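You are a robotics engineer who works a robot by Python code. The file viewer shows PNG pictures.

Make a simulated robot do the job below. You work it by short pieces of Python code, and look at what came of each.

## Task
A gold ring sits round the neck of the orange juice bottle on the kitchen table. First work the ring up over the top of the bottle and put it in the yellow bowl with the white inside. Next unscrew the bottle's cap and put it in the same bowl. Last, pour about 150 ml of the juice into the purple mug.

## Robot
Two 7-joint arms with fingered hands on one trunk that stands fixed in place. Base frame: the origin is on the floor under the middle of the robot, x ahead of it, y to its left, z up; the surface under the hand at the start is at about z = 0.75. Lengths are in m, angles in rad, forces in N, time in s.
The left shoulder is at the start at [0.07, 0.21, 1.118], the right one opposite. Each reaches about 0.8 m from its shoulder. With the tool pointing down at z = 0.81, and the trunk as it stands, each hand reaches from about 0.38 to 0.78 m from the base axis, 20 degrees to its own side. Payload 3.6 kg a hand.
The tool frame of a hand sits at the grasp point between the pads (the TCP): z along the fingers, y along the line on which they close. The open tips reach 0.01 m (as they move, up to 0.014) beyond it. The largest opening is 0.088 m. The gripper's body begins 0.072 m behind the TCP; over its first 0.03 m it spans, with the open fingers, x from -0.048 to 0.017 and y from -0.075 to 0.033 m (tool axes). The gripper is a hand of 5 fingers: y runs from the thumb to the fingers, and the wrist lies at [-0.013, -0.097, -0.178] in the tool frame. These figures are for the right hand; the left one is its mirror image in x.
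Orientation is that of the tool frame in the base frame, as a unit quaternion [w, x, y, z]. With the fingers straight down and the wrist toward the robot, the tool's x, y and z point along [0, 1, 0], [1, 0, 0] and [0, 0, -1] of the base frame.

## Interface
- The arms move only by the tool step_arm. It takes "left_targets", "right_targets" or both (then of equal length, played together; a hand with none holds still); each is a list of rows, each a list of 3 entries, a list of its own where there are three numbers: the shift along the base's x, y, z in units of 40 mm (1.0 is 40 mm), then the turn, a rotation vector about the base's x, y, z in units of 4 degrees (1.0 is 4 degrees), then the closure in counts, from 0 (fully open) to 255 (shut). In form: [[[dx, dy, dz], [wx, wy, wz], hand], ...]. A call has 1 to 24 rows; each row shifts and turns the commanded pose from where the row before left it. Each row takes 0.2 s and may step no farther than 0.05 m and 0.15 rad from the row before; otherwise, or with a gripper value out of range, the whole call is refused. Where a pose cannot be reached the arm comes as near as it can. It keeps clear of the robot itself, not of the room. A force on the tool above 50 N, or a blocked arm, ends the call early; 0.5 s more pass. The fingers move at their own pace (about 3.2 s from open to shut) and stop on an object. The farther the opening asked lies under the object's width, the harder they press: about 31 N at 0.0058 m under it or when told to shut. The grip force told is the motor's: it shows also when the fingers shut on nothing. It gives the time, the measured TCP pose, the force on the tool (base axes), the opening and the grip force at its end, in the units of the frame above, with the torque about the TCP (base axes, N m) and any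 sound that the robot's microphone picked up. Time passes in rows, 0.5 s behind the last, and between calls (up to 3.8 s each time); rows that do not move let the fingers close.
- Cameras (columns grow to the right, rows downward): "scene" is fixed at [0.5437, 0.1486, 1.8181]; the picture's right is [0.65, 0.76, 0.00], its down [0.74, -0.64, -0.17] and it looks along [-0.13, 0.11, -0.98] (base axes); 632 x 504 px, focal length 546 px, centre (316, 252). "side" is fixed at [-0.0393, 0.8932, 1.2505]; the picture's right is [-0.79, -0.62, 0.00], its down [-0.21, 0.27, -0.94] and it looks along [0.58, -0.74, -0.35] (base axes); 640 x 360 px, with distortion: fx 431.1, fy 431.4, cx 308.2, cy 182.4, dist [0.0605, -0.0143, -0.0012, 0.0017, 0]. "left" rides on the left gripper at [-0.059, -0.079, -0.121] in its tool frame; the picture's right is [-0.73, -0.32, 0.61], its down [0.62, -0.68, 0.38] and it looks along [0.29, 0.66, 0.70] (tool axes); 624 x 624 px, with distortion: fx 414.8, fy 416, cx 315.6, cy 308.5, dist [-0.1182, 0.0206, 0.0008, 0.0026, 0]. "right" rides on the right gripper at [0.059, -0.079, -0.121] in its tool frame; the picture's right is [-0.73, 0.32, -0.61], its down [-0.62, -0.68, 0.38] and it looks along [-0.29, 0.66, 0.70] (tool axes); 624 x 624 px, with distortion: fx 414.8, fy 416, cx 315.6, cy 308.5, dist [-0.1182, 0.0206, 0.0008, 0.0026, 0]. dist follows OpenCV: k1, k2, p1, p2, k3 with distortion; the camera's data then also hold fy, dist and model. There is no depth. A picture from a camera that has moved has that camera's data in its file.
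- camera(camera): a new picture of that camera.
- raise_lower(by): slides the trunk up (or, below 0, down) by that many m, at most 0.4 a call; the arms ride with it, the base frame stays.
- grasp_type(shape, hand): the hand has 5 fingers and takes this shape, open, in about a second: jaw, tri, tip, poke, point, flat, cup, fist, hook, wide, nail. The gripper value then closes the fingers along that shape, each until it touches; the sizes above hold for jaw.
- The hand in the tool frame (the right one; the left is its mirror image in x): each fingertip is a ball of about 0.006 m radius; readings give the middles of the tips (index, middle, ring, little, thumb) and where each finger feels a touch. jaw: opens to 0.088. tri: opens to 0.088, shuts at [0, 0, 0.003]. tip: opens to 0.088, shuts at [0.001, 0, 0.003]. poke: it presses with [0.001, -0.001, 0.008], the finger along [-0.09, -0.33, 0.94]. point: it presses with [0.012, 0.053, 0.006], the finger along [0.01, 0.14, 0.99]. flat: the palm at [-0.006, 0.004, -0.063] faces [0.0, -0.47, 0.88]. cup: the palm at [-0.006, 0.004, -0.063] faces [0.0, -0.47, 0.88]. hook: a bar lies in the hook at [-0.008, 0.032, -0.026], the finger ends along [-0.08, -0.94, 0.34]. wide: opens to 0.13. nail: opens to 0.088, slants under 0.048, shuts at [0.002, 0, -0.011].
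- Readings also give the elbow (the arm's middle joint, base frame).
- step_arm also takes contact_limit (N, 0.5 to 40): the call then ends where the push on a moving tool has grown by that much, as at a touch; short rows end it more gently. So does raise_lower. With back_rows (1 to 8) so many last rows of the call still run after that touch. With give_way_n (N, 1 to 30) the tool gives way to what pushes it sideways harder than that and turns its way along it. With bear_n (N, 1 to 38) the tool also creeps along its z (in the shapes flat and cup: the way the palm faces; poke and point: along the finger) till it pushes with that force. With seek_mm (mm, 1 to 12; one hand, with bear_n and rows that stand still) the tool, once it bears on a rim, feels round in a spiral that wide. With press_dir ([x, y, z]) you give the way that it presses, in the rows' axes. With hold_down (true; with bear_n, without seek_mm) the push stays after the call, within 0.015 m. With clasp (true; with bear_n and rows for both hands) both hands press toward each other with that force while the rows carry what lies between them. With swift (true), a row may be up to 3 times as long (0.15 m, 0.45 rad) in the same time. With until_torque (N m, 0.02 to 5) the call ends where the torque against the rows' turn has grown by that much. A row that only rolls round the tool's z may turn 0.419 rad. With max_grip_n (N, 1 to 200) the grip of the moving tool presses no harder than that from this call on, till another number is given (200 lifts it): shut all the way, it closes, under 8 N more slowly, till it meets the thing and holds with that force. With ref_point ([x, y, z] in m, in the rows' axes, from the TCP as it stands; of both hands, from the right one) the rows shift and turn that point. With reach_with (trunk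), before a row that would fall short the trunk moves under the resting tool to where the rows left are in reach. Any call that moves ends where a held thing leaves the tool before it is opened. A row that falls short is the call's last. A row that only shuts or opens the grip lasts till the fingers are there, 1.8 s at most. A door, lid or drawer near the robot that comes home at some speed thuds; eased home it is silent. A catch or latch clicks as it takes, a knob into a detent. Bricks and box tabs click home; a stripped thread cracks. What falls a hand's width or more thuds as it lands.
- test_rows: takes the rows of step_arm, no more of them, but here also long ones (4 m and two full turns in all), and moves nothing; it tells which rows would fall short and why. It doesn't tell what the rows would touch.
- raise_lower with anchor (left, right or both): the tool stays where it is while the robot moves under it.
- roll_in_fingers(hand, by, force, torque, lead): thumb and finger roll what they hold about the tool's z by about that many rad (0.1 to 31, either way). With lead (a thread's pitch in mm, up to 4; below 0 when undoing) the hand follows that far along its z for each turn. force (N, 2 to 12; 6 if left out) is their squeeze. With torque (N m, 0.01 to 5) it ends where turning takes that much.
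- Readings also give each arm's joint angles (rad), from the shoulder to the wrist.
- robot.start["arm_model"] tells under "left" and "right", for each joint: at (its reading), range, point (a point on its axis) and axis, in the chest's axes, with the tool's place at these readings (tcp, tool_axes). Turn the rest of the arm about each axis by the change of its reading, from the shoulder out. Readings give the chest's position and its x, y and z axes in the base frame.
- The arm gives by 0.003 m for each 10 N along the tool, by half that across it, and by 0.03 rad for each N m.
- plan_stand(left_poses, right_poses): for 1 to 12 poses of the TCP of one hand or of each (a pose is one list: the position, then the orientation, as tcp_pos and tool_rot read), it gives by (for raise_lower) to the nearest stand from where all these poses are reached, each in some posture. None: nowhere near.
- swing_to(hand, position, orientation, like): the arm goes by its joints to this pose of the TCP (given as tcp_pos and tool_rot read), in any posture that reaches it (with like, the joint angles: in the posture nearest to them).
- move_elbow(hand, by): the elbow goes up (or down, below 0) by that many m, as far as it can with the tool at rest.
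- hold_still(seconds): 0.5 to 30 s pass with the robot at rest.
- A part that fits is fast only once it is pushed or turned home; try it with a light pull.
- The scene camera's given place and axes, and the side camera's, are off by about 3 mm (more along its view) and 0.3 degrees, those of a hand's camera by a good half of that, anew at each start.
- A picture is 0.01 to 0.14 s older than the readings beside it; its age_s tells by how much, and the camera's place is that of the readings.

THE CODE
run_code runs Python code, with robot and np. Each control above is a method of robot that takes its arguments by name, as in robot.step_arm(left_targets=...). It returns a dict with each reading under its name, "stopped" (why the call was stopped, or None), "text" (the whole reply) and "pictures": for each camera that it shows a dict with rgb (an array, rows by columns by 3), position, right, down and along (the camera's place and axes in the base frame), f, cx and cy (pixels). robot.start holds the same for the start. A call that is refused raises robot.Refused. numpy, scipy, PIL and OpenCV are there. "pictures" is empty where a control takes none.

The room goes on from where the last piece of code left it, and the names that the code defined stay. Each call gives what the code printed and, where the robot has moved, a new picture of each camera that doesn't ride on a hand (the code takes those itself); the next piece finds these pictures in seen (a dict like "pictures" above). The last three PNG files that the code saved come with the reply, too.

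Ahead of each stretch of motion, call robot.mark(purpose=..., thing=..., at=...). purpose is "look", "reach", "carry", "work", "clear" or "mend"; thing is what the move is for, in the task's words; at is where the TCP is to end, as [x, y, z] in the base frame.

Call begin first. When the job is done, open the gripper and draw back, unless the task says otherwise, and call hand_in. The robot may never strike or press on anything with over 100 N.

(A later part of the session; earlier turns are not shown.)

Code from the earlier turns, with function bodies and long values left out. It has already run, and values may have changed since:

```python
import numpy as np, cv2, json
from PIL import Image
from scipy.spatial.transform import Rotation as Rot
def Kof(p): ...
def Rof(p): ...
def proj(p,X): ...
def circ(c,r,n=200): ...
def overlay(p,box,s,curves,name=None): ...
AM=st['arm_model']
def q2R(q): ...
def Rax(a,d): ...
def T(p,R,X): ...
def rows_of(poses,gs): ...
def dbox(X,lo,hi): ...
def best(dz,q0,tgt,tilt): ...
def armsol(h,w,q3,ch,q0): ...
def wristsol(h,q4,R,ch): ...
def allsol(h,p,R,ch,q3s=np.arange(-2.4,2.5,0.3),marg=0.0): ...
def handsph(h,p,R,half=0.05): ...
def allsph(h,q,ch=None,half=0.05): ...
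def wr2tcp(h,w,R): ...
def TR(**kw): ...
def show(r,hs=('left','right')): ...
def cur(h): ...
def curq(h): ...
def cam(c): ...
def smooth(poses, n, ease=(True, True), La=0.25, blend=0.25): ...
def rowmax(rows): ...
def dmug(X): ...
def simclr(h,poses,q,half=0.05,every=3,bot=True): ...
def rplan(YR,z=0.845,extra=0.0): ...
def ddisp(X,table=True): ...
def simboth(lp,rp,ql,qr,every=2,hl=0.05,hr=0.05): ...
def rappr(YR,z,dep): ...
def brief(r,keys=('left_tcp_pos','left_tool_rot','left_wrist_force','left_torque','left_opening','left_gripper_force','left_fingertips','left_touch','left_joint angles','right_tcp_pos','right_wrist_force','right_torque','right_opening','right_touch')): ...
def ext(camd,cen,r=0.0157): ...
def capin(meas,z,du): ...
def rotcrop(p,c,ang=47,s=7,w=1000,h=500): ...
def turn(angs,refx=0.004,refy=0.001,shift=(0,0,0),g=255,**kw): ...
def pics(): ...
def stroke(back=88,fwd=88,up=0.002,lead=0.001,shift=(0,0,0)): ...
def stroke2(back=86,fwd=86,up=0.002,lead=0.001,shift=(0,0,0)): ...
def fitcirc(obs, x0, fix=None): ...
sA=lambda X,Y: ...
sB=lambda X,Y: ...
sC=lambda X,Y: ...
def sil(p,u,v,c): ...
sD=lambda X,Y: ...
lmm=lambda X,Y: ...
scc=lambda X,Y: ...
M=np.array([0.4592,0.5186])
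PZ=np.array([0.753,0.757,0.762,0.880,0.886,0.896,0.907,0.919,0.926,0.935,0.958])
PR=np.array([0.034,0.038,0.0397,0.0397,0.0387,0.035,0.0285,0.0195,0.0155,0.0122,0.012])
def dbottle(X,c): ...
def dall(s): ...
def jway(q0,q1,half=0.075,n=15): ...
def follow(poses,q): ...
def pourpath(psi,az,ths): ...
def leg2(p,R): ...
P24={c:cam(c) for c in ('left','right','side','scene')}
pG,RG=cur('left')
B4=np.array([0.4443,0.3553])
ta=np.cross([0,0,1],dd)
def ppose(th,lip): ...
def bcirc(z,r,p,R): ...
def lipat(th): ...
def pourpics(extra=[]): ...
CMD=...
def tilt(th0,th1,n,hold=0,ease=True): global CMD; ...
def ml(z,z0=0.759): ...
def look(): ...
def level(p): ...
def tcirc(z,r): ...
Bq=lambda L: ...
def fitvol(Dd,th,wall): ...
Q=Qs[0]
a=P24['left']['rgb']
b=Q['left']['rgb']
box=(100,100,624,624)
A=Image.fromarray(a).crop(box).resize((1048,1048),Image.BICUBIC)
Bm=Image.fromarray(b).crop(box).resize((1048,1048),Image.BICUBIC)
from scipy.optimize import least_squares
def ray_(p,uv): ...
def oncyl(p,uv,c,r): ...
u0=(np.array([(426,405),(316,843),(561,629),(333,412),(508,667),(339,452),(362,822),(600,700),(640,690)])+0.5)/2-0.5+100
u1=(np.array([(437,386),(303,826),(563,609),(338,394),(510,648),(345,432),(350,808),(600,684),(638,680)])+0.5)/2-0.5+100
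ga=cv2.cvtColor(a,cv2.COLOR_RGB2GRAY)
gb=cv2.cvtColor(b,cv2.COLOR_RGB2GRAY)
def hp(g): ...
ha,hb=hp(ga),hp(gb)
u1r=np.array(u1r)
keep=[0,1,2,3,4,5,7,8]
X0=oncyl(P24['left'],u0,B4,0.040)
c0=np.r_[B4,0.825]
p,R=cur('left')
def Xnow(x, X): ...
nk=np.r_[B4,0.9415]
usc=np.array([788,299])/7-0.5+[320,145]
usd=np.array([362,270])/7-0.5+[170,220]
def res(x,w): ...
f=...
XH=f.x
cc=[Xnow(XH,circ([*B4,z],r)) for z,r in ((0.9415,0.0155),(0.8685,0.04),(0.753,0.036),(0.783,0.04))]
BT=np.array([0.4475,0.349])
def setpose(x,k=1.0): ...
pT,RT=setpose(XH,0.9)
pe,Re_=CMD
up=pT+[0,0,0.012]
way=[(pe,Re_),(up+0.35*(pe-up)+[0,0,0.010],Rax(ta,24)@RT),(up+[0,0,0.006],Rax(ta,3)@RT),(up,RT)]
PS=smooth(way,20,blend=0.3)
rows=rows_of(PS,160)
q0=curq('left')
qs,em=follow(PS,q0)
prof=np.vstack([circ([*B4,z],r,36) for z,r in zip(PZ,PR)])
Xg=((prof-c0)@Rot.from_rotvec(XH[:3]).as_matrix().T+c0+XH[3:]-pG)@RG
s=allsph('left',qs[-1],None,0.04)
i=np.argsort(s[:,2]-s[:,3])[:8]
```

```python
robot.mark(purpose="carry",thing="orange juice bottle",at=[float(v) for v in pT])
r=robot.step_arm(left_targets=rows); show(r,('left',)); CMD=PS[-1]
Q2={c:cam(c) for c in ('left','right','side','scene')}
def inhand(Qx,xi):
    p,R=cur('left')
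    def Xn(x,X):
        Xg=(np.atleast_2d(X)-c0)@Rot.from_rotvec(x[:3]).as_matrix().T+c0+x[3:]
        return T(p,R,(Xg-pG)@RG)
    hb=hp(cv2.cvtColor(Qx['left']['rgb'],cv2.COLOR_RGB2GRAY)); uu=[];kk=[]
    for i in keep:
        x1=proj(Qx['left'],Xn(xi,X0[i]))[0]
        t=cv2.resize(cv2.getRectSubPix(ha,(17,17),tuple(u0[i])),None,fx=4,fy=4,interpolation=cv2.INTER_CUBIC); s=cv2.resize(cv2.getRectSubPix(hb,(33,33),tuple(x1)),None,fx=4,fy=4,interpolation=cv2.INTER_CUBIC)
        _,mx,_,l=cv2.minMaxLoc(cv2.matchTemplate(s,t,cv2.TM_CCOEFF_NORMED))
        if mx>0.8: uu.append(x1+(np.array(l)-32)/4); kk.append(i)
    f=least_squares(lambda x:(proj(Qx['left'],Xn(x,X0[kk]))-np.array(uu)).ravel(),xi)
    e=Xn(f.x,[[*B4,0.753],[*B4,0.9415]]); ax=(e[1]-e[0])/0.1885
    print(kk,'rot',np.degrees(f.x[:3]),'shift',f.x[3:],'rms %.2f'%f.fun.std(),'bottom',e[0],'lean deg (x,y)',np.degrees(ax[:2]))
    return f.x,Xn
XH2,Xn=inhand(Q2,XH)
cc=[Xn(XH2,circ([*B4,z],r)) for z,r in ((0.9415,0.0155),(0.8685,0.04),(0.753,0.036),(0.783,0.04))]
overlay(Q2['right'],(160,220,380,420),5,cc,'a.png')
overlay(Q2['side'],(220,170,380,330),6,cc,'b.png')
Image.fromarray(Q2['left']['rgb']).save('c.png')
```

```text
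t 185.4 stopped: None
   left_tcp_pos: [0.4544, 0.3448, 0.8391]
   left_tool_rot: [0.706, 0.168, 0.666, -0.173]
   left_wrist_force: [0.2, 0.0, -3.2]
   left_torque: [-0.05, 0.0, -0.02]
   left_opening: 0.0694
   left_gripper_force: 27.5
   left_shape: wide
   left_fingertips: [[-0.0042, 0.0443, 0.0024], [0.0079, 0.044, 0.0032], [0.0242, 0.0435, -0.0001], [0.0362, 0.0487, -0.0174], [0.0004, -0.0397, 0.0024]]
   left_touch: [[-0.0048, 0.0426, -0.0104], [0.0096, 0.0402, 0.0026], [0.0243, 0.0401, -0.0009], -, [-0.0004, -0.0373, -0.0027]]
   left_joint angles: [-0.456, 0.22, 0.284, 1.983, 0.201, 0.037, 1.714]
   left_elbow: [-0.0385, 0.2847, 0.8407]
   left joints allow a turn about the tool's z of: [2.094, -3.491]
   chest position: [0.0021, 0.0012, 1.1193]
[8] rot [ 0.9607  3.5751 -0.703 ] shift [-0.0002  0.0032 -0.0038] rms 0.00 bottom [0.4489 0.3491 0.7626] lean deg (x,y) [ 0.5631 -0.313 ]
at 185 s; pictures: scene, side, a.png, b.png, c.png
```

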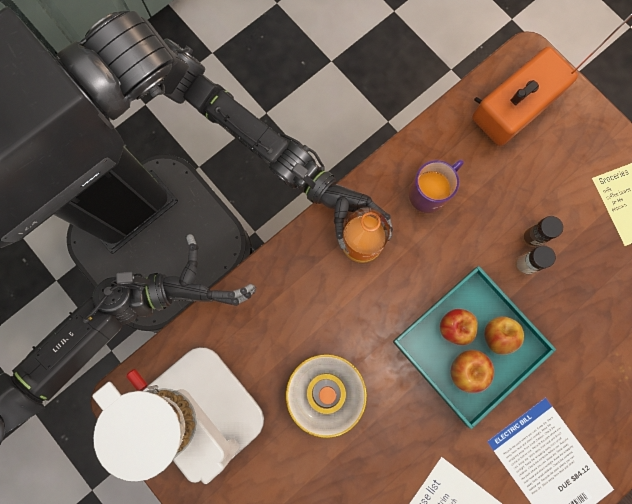

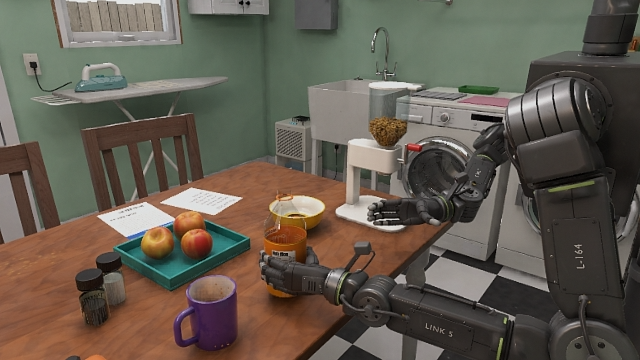

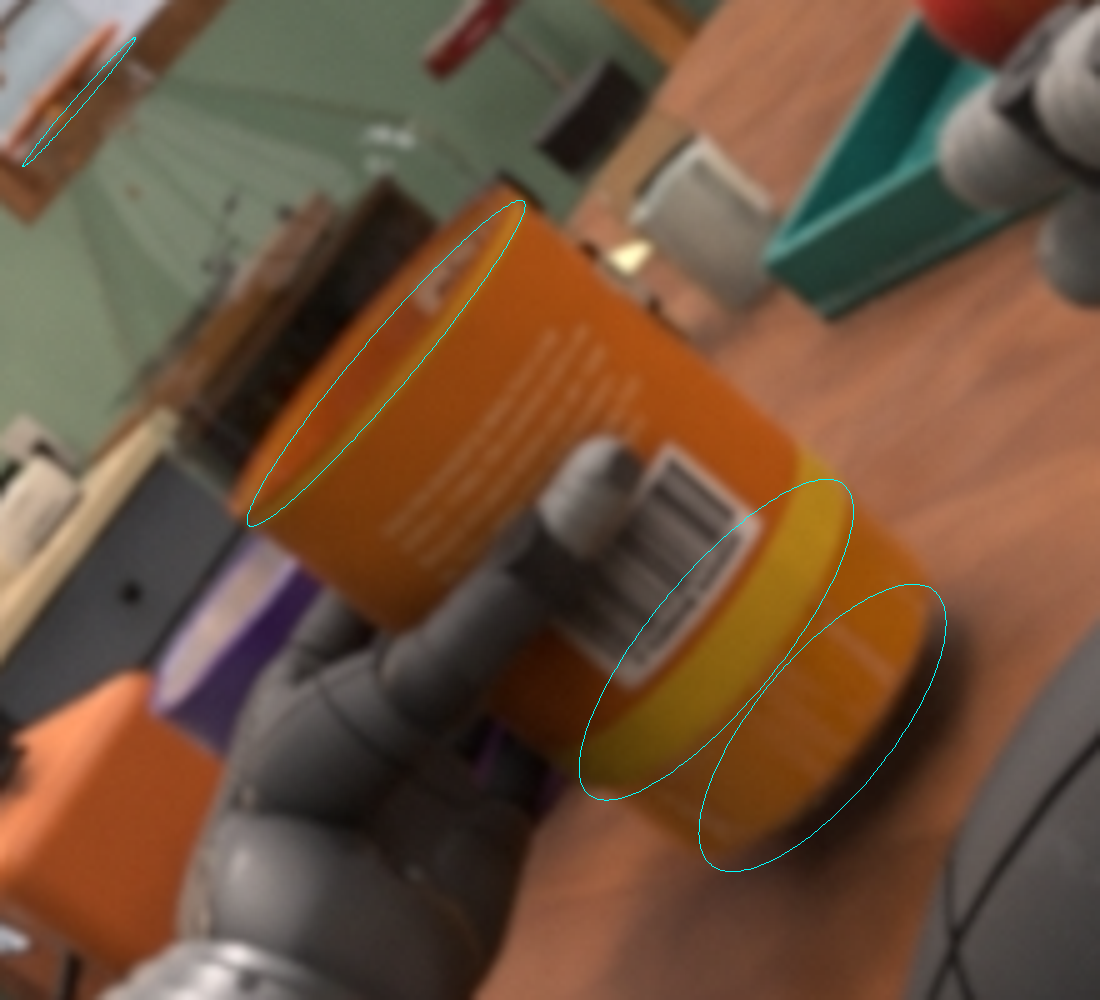

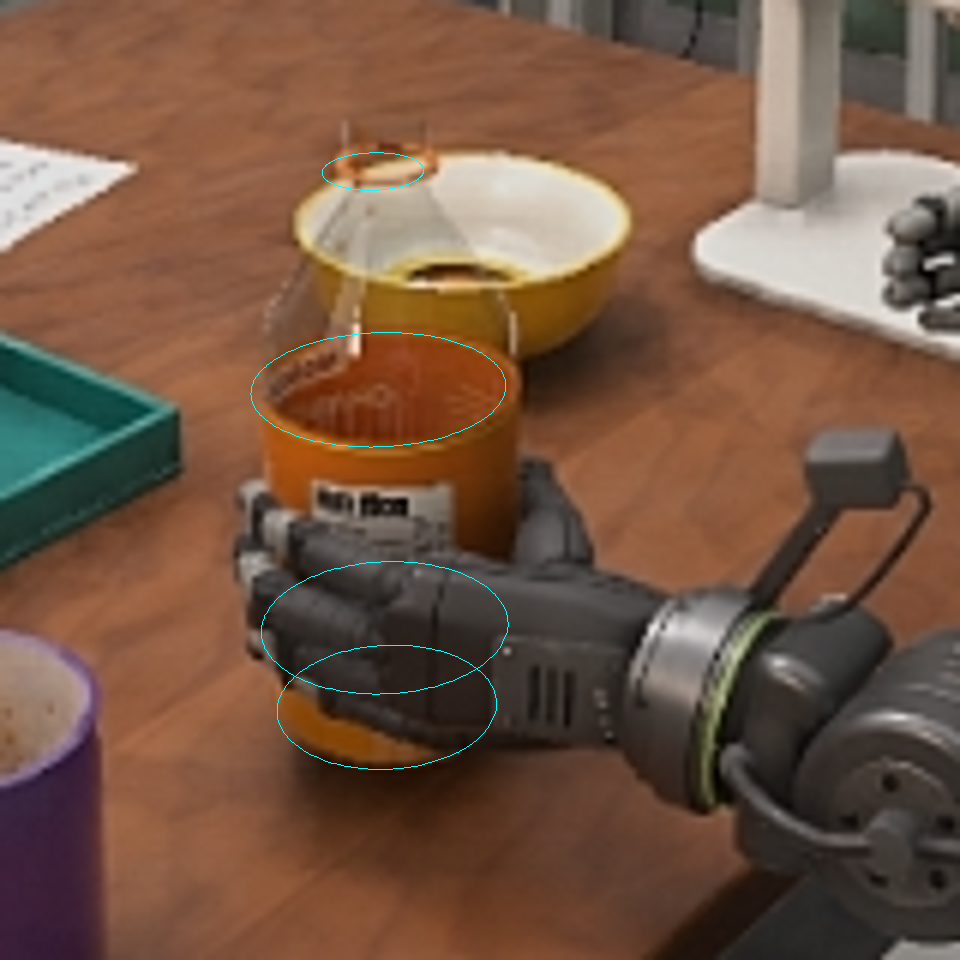

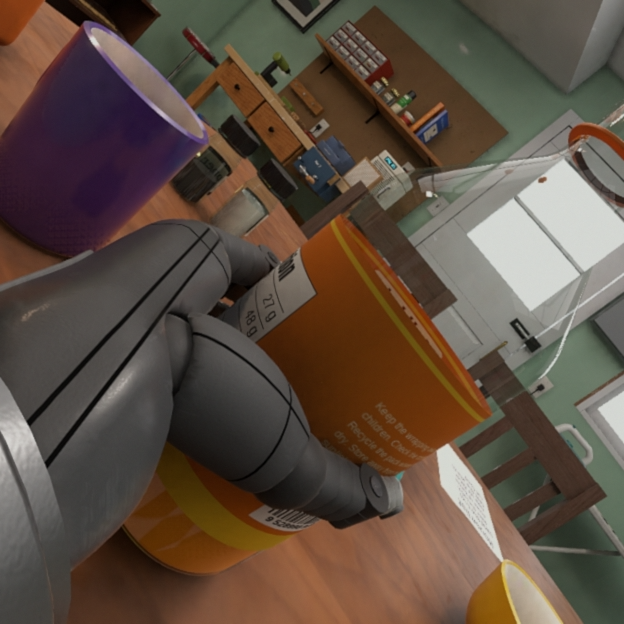

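```python
Q2={c:cam(c) for c in ('left','right','side','scene')}
hb2=hp(cv2.cvtColor(Q2['left']['rgb'],cv2.COLOR_RGB2GRAY))
for i in keep:
    x1=proj(Q2['left'],Xn(XH,X0[i]))[0]
    t=cv2.resize(cv2.getRectSubPix(ha,(17,17),tuple(u0[i])),None,fx=4,fy=4,interpolation=cv2.INTER_CUBIC); s=cv2.resize(cv2.getRectSubPix(hb2,(49,49),tuple(x1)),None,fx=4,fy=4,interpolation=cv2.INTER_CUBIC)
    _,mx,_,l=cv2.minMaxLoc(cv2.matchTemplate(s,t,cv2.TM_CCOEFF_NORMED)); print(i,x1,(np.array(l)-64)/4,mx)
Image.fromarray(Q2['left']['rgb']).crop((100,100,624,624)).resize((1048,1048),Image.BICUBIC).save('a.png')
```

```text
0 [329.5111 293.8563] [-14.5  -1. ] 0.992838442325592
1 [261.5561 516.8996] [-13.  -1.] 0.9916253685951233
2 [393.7846 406.218 ] [-15.25  -0.25] 0.9818820357322693
3 [279.9155 297.8068] [-12.25  -1.  ] 0.9662567377090454
4 [366.2123 425.3034] [-15.    -0.25] 0.9746137857437134
5 [283.4673 316.8439] [-13.25  -1.  ] 0.985645055770874
7 [409.6982 444.086 ] [-13.75   0.25] 0.954325795173645
8 [429.1927 439.6962] [-13.25   0.25] 0.9364624619483948
at 185 s; pictures: a.png
```

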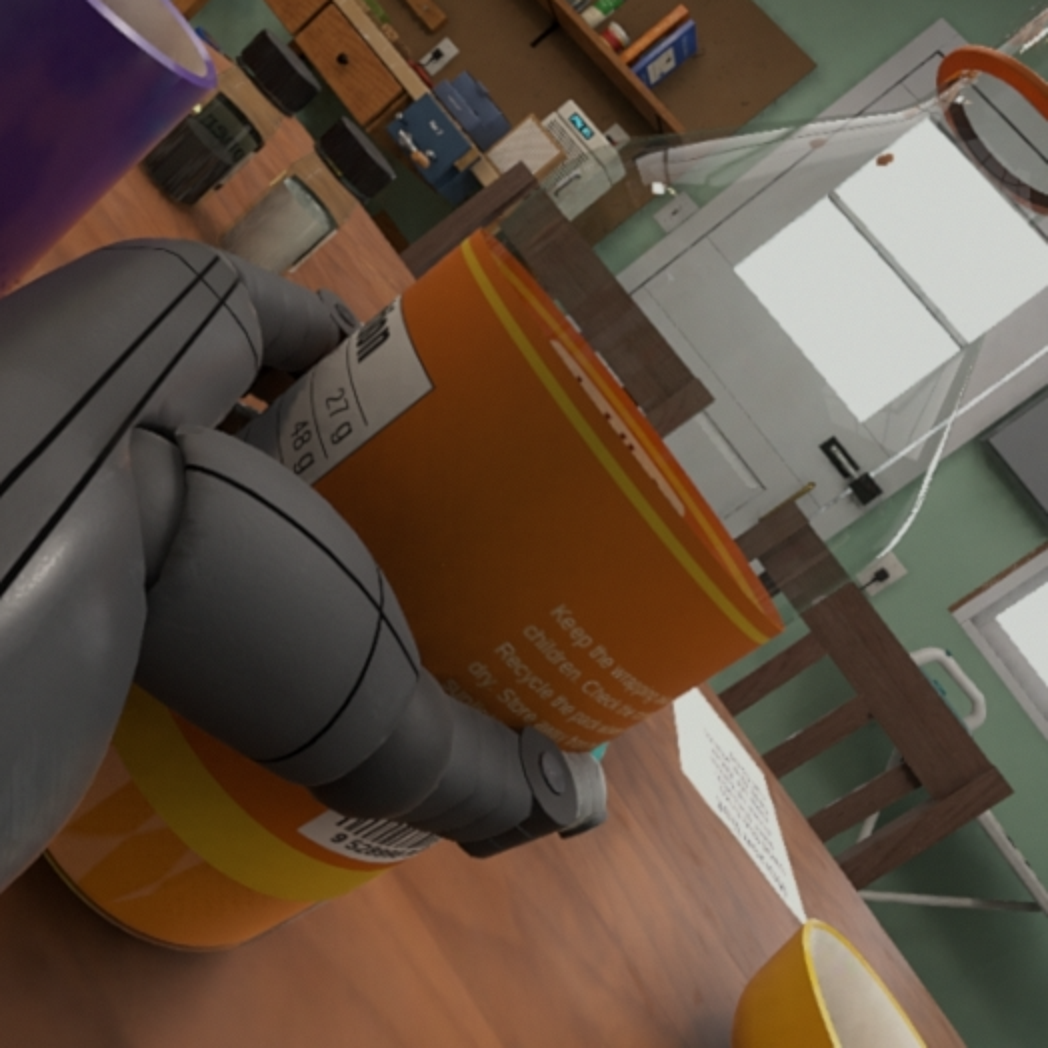

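```python
rr=robot.camera(camera='left'); print(rr['text'][:900])
CR=np.array([[-0.73,-0.32,0.61],[0.62,-0.68,0.38],[0.29,0.66,0.70]])
pq,Rq=np.array([0.4577,0.3794,0.8555]),q2R([0.635,-0.281,0.46,-0.554])
CR=Rof(Q['left'])@Rq; CP=(np.array(Q['left']['position'])-pq)@Rq
def toolof(pic):
    R=Rof(pic).T@CR; return np.array(pic['position'])-R@CP,R
def inhand(Qx,xi):
    p,R=toolof(Qx['left']); print('tool',p,R)
    def Xn(x,X):
        Xg=(np.atleast_2d(X)-c0)@Rot.from_rotvec(x[:3]).as_matrix().T+c0+x[3:]
        return T(p,R,(Xg-pG)@RG)
    hb=hp(cv2.cvtColor(Qx['left']['rgb'],cv2.COLOR_RGB2GRAY)); uu=[];kk=[]
    for i in keep:
        x1=proj(Qx['left'],Xn(xi,X0[i]))[0]
        t=cv2.resize(cv2.getRectSubPix(ha,(17,17),tuple(u0[i])),None,fx=4,fy=4,interpolation=cv2.INTER_CUBIC); s=cv2.resize(cv2.getRectSubPix(hb,(49,49),tuple(x1)),None,fx=4,fy=4,interpolation=cv2.INTER_CUBIC)
        _,mx,_,l=cv2.minMaxLoc(cv2.matchTemplate(s,t,cv2.TM_CCOEFF_NORMED))
        if mx>0.8: uu.append(x1+(np.array(l)-64)/4); kk.append(i)
    f=least_squares(lambda x:(proj(Qx['left'],Xn(x,X0[kk]))-np.array(uu)).ravel(),xi)
    e=Xn(f.x,[[*B4,0.753],[*B4,0.9415]]); ax=(e[1]-e[0])/0.1885
    print(kk,'rot',np.degrees(f.x[:3]),'shift',f.x[3:],'rms %.2f'%f.fun.std(),'bottom',e[0],'lean deg (x,y)',np.degrees(ax[:2]))
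    return f.x,Xn
XH2,Xn=inhand(Q2,XH); print(CMD)
```

```text
taken
tool [0.4536 0.347  0.8369] [[ 0.0548  0.468   0.882 ]
 [-0.019   0.8837 -0.4677]
 [-0.9983  0.0088  0.0573]]
[0, 1, 2, 3, 4, 5, 7, 8] rot [ 1.0093  3.0183 -1.4815] shift [-0.0003  0.0024 -0.0015] rms 0.07 bottom [0.4487 0.3508 0.7627] lean deg (x,y) [-0.092  -0.4642]
(array([0.4519, 0.3454, 0.8391]), array([[ 0.0569,  0.4694,  0.8811],
       [-0.0239,  0.8829, -0.4689],
       [-0.9981,  0.0056,  0.0615]]))
at 185 s; pictures: none, as the robot has not moved
```

```python
dz=[0.003,0.003,0.002,0.0015,0.001,0.001,0.0008,0.0008,0.0008,0.0008,0.0008]
rows=[[[0,0,-d/0.04],[-0.04 if i<2 else 0,0,0],160] for i,d in enumerate(dz)]
r=robot.step_arm(left_targets=rows,contact_limit=3.5); show(r,('left',))
Q3={c:cam(c) for c in ('left','right','side','scene')}
XH3,Xn=inhand(Q3,XH2)
Image.fromarray(np.hstack([overlay(Q3['right'],(200,260,380,420),4,[]),overlay(P24['right'],(200,260,380,420),4,[])])).save('a.png')
Image.fromarray(Q3['left']['rgb']).save('b.png')
```

```text
t 188.2 stopped: stopped in row 11 (left hand): the force on the tool changed by as much as was asked; the commanded pose now lies on the row's line, as far along as the tool got
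   left_tcp_pos: [0.4529, 0.3454, 0.8247]
   left_tool_rot: [0.706, 0.169, 0.666, -0.172]
   left_wrist_force: [0.9, 1.7, -1.3]
   left_torque: [0.02, -0.05, 0.03]
   left_opening: 0.069
   left_gripper_force: 28.1
   left_shape: wide
   left_fingertips: [[-0.0058, 0.0457, 0.0029], [0.0079, 0.044, 0.0032], [0.0228, 0.044, -0.0002], [0.0362, 0.0487, -0.0174], [-0.0007, -0.0389, 0.0032]]
   left_touch: [[-0.0063, 0.0425, -0.0098], [0.0085, 0.0393, 0.004], [0.024, 0.0394, -0.0007], -, [-0.0011, -0.0372, -0.003]]
   left_joint angles: [-0.449, 0.218, 0.272, 1.937, 0.201, 0.079, 1.705]
   left_elbow: [-0.033, 0.2836, 0.8382]
   left joints allow a turn about the tool's z of: [1.745, -3.491]
   chest position: [0.0006, 0.0004, 1.1195]
   stopped in row 11 (left hand): the force on the tool changed by as much as was asked; the commanded pose now lies on the row's line, as far along as the tool got
tool [0.453  0.3465 0.8243] [[ 0.0563  0.4697  0.881 ]
 [-0.017   0.8827 -0.4695]
 [-0.9983  0.0115  0.0577]]
[0, 1, 2, 3, 4, 5, 7, 8] rot [ 0.4388  3.0019 -1.1862] shift [-0.0001  0.0025 -0.0006] rms 0.10 bottom [0.4484 0.3498 0.751 ] lean deg (x,y) [-0.1897 -0.0086]
at 188 s; pictures: scene, side, a.png, b.png
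```

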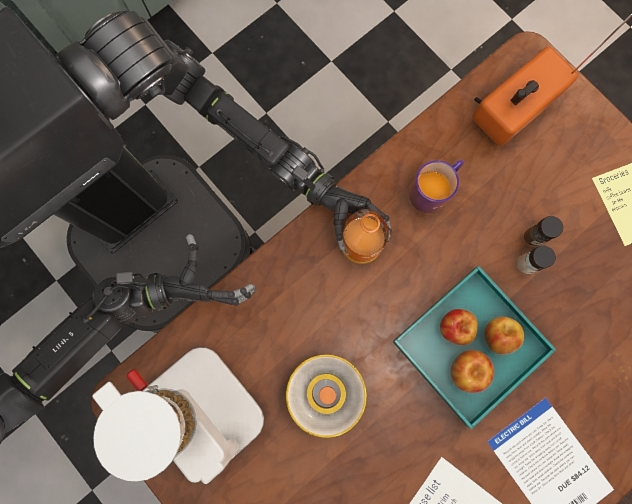

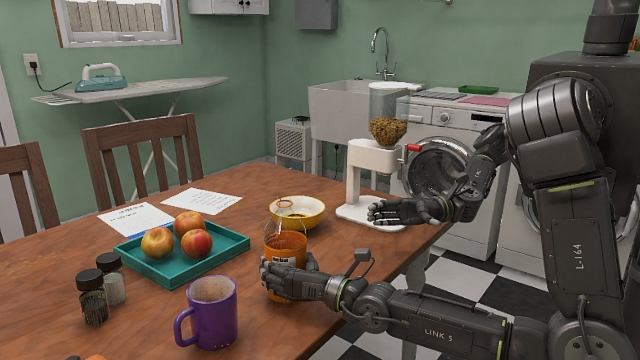

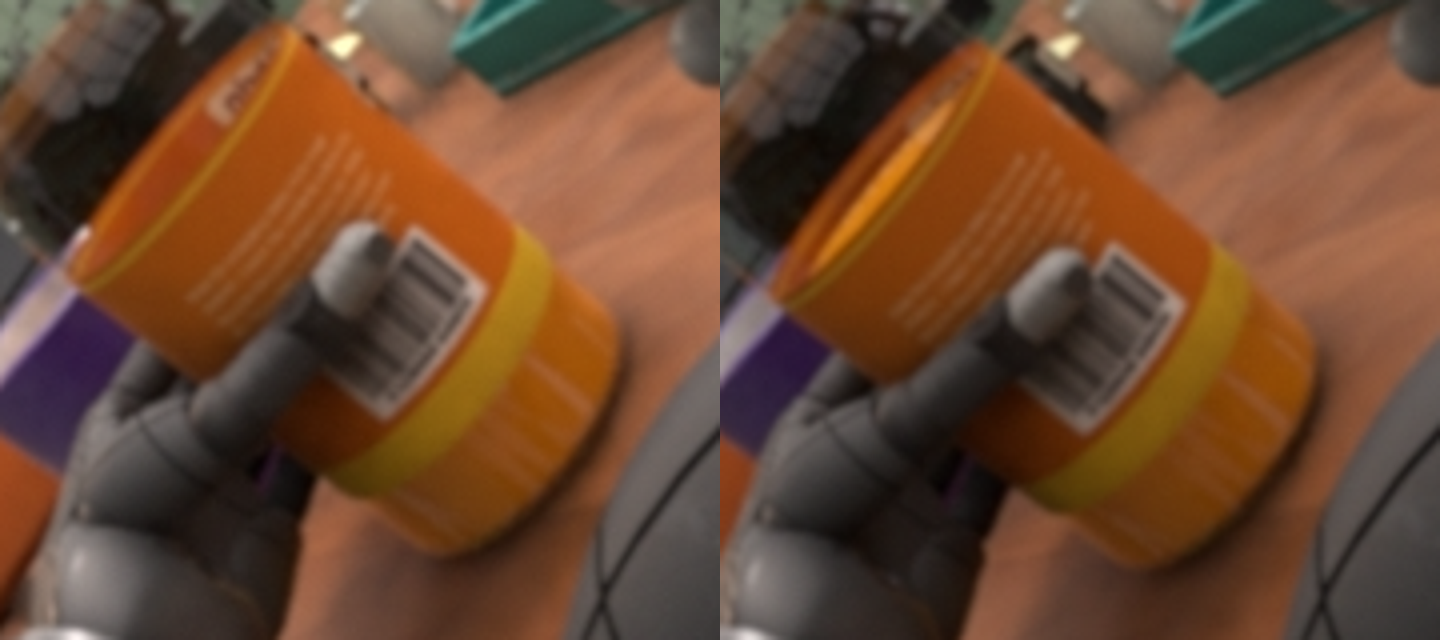

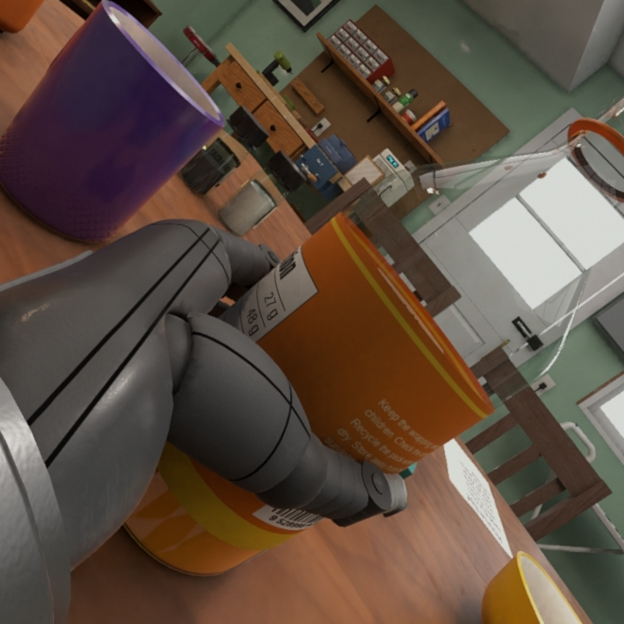

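```python
B=np.array([0.4484,0.3498]); p,R=cur('left'); q0=curq('left'); zt=R[:,2]*[1,1,0]; zt/=np.linalg.norm(zt)
print([j['range'] for j in AM['left']['joints']] if 'joints' in AM['left'] else AM['left'].keys())
cands={}
for nm,way in {'A':[(p,R),(p-0.035*zt+[0,0,0.008],R),(p-0.11*zt+[0,0,0.04],R)],
               'B':[(p,R),(p-0.035*zt+[0,0,0.012],R),(p-0.12*zt+[0,0,0.06],Rax(R[:,1],8)@R)],
               'C':[(p,R),(p-0.04*zt+[0,0,0.006],R),(p-0.13*zt+[0,0,0.025],R)]}.items():
    PS=smooth(way,10); rows=rows_of(PS,0); qs,em=follow(PS,q0); cands[nm]=(PS,rows)
    D=np.array([dall(allsph('left',q,None,0.071)) for q in qs])
    print(nm,PS[-1][0],rowmax(rows),TR(left_targets=rows),em,qs[-1]); print(np.round(D.T,3))
```

```text
dict_keys(['at', 'range', 'point', 'axis', 'slides', 'tcp', 'tool_axes'])
A [0.3557 0.3969 0.8647] (np.float64(0.0144), 0.0) every row is in reach 4.216728635934047e-07 [-0.8213  0.3236  0.475   2.1248  0.311   0.1859  1.845 ]
[[0.015 0.023 0.025 0.03  0.037 0.045 0.054 0.064 0.072 0.075]
 [0.014 0.02  0.025 0.029 0.034 0.036 0.037 0.039 0.042 0.043]
 [0.128 0.132 0.136 0.142 0.149 0.156 0.164 0.173 0.181 0.183]]
Traceback (most recent call last):
  File "code87", line 8, in <module>
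    D=np.array([dall(allsph('left',q,None,0.071)) for q in qs])
                ~~~~^^^^^^^^^^^^^^^^^^^^^^^^^^^^^
  File "code57", line 5, in dall
    return [(dbottle(X,B)-s[:,3]).min(),(np.minimum.reduce([ddisp(X),dcyl(X,BW,0.073,0.808),dbox(X,[0.63,0.265,0.75],[0.84,0.49,0.84]),dmug(X)])-s[:,3]).min(),(np.linalg.norm(s[:,None,:3]-bR[None,:,:3],axis=2)-s[:,None,3]-bR[None,:,3]).min()]
                                                            ~~~~~^^^
  File "code24", line 3, in ddisp
    X=np.atleast_2d(X); a=np.linalg.norm(X[:,:2]-D[:2],axis=1)-0.054; b=np.maximum(X[:,2]-1.11,0.98-X[:,2])
                                         ~~~~~~~^~~~~~
ValueError: operands could not be broadcast together with shapes (56,2) (2,3)
at 188 s; pictures: scene, side
```

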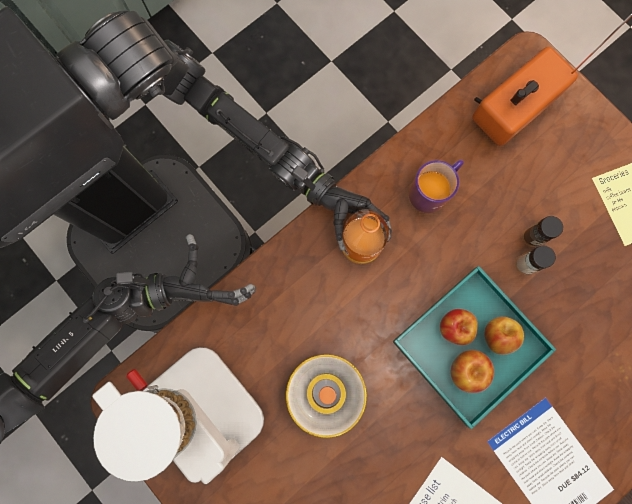

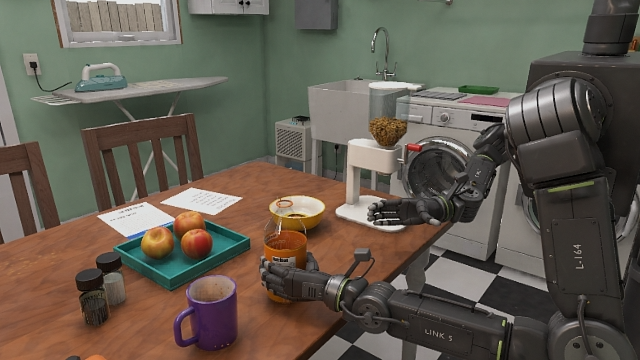

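```python
D=np.array([0.478,-0.091,1.11]); print(AM['left']['range'])
for nm,way in {'A':[(p,R),(p-0.035*zt+[0,0,0.008],R),(np.array([0.325,0.380,0.860]),R)],
               'B':[(p,R),(p-0.035*zt+[0,0,0.008],R),(np.array([0.335,0.378,0.865]),R)]}.items():
    PS=smooth(way,10); rows=rows_of(PS,0); qs,em=follow(PS,q0); cands[nm]=(PS,rows)
    DD=np.array([dall(allsph('left',q,None,0.071)) for q in qs])
    print(nm,PS[-1][0],rowmax(rows),TR(left_targets=rows),em,qs[-1]); print(np.round(DD.T,3))
    box=np.array([[x,y,z] for x in (-0.019,0.048) for y in (-0.078,0.08) for z in np.linspace(-0.109,-0.005,10)])
    print('box to mug',np.round([dmug(T(pp,RR,box)).min() for pp,RR in PS],3))
```

```text
[[-1.15192, 2.96706], [-0.40143, 2.56563], [-2.56563, 2.56563], [0.03491, 2.51327], [-2.86234, 2.86234], [-1.41372, 1.41372], [-3.00197, 3.00197]]
A [0.325 0.38  0.86 ] (np.float64(0.0171), 0.0) every row is in reach 4.180300346212514e-07 [-0.9178  0.2596  0.4638  2.1698  0.2923  0.2566  1.8293]
[[0.015 0.024 0.027 0.031 0.038 0.046 0.056 0.067 0.076 0.08 ]
 [0.015 0.021 0.027 0.031 0.035 0.042 0.048 0.054 0.059 0.061]
 [0.129 0.134 0.139 0.143 0.149 0.156 0.164 0.172 0.178 0.181]]
box to mug [0.035 0.034 0.033 0.035 0.038 0.041 0.045 0.053 0.063 0.074 0.078]
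B [0.335 0.378 0.865] (np.float64(0.0161), 0.0) every row is in reach 4.0351083546606194e-07 [-0.8883  0.2618  0.4617  2.1836  0.2925  0.2149  1.8232]
[[0.015 0.023 0.027 0.03  0.036 0.043 0.051 0.06  0.068 0.071]
 [0.014 0.02  0.026 0.03  0.035 0.042 0.049 0.057 0.062 0.065]
 [0.129 0.133 0.138 0.142 0.147 0.153 0.16  0.166 0.172 0.175]]
box to mug [0.035 0.034 0.033 0.034 0.037 0.04  0.044 0.05  0.059 0.067 0.071]
at 188 s; pictures: scene, side
```

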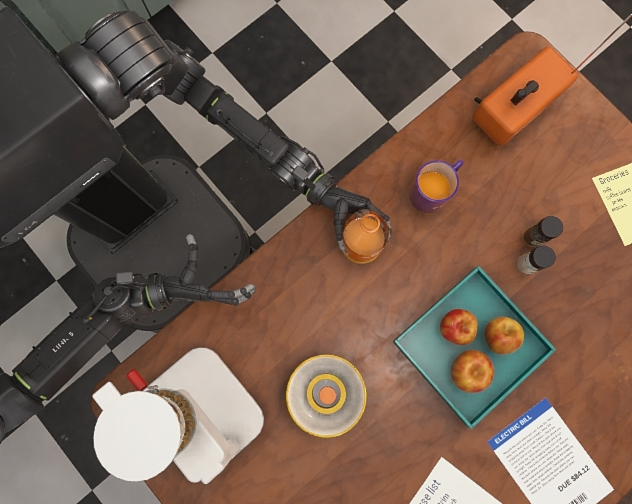

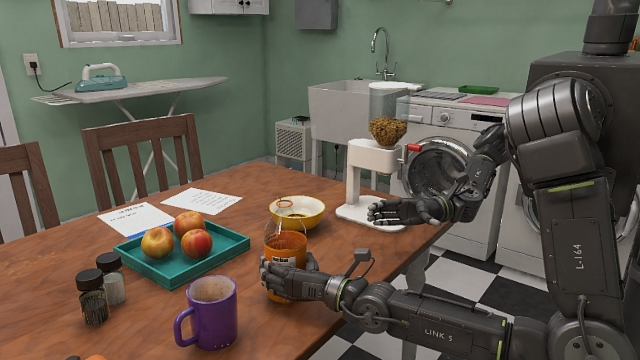

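```python
pe=np.array([0.312,0.378,0.866])
PS=smooth([(p,R),(p-0.035*zt+[0,0,0.008],R),(pe,R)],10)
rows=[[[0,0,0],[0,0,0],g] for g in (105,85,40)]+rows_of(PS,0)
t=TR(left_targets=rows); print(t)
if t.startswith('every'):
    robot.mark(purpose="clear",thing="orange juice bottle",at=[float(v) for v in pe])
    r=robot.step_arm(left_targets=rows); show(r,('left',))
    Q4={c:cam(c) for c in ('left','right','side','scene')}
    Image.fromarray(np.hstack([Q4['left']['rgb'],Q4['right']['rgb']])).save('a.png')
    overlay(Q4['scene'],(270,140,490,450),4,[],'b.png'); overlay(Q4['side'],(150,170,360,360),5,[],'c.png')
```

```text
every row is in reach
t 192.9 stopped: None
   left_tcp_pos: [0.3129, 0.3763, 0.8684]
   left_tool_rot: [0.708, 0.166, 0.664, -0.173]
   left_wrist_force: [0.2, 0.5, 0.2]
   left_torque: [0.02, 0.03, -0.02]
   left_opening: 0.1293
   left_gripper_force: 0.1
   left_shape: wide
   left_fingertips: [[-0.0044, 0.0714, -0.0117], [0.0081, 0.0709, -0.0109], [0.023, 0.0715, -0.0142], [0.0395, 0.0658, -0.0335], [0.0002, -0.0716, -0.0129]]
   left_joint angles: [-0.972, 0.248, 0.475, 2.204, 0.328, 0.279, 1.808]
   left_elbow: [-0.1587, 0.2997, 0.9302]
   left joints allow a turn about the tool's z of: [1.745, -3.142]
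   chest position: [0.0011, -0.0007, 1.1183]
at 193 s; pictures: scene, side, a.png, b.png, c.png
```

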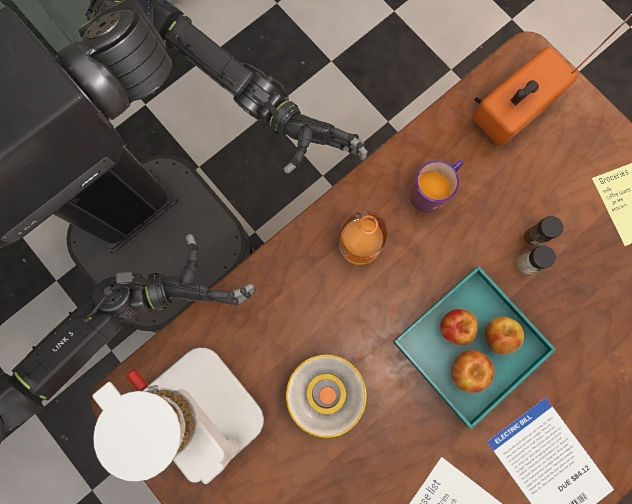

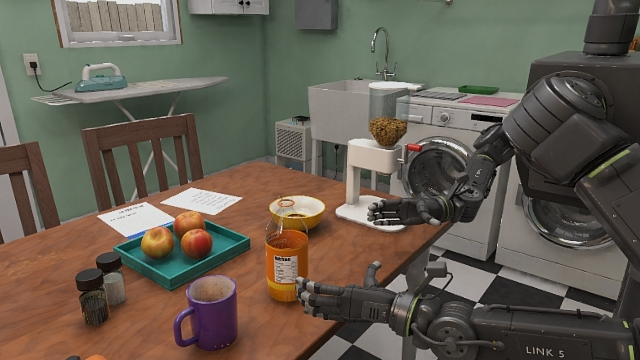

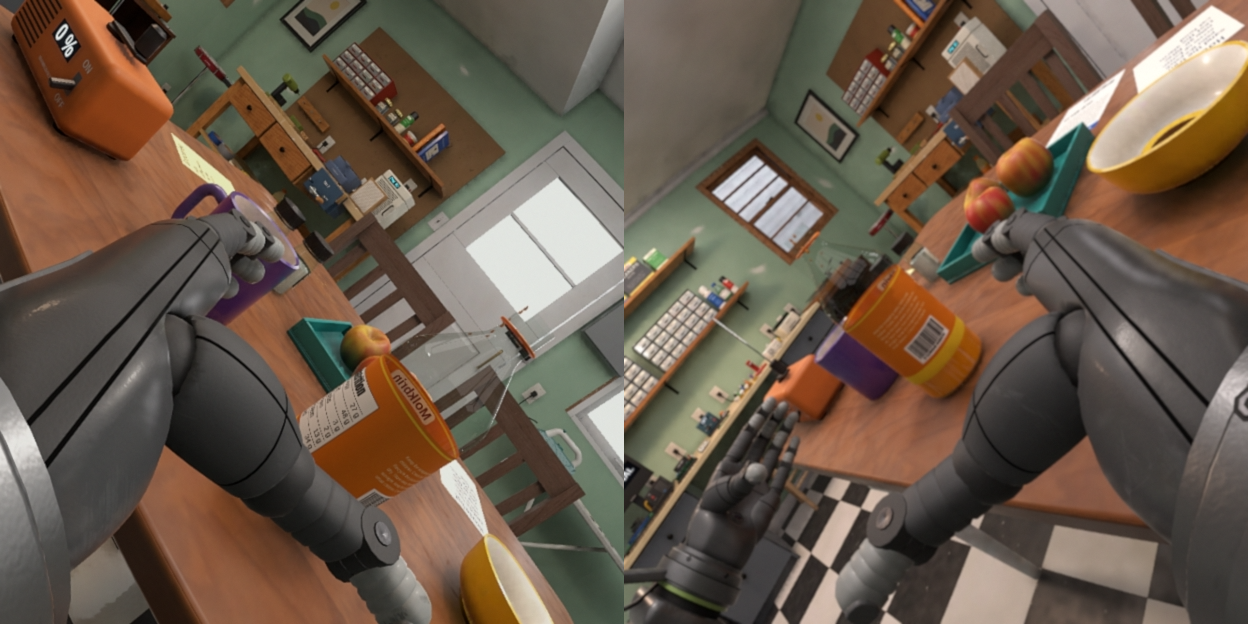

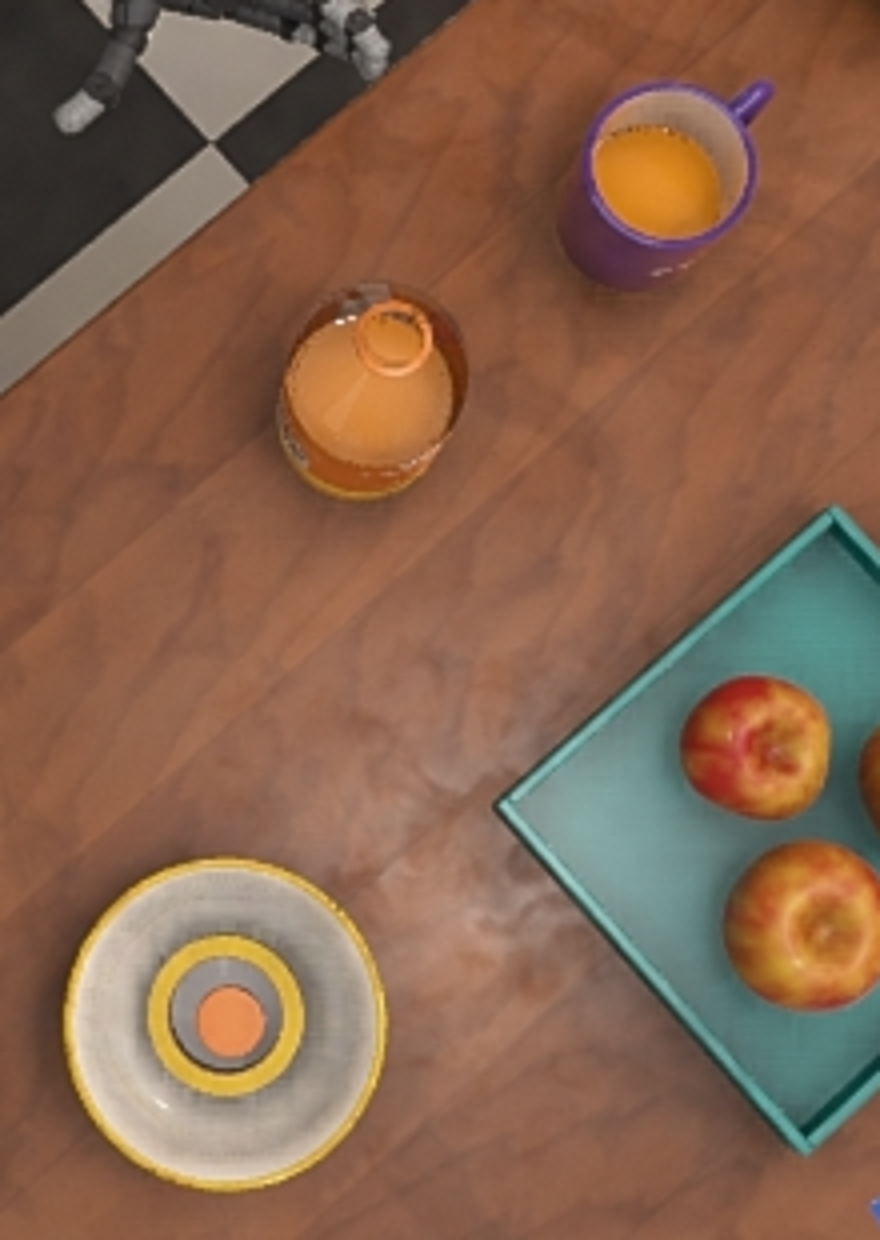

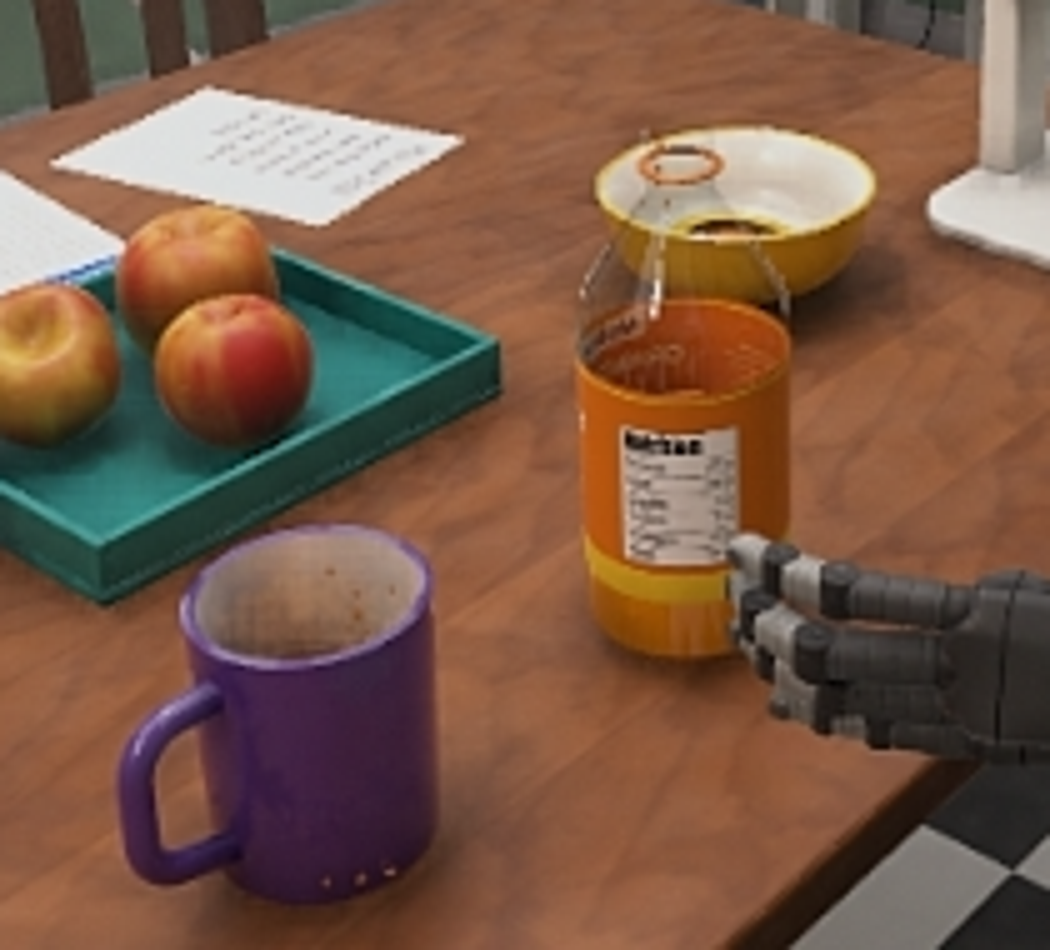

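```python
sc=[cam('scene') for _ in range(5)]; F=dict(sc[0]); F['rgb']=np.mean([s['rgb'].astype(float) for s in sc],0).round().astype(np.uint8)
st=robot.start['pictures']['scene']['rgb']
Image.fromarray(np.hstack([st,F['rgb'],np.clip(np.abs(st.astype(int)-F['rgb'])*3,0,255).astype(np.uint8)])).save('a.png')
ims=[overlay(F,(405,152,470,217),8,[circ([*M,z],0.0355),circ([*M,0.8435],0.04)]) for z in (0.785,0.795,0.805)]
Image.fromarray(np.hstack(ims)).save('b.png')
Image.fromarray(np.hstack([overlay(robot.start['pictures']['side'],(150,170,360,360),4,[]),overlay(Q4['side'],(150,170,360,360),4,[])])).save('c.png')
```

```text
at 193 s; pictures: a.png, b.png, c.png
```

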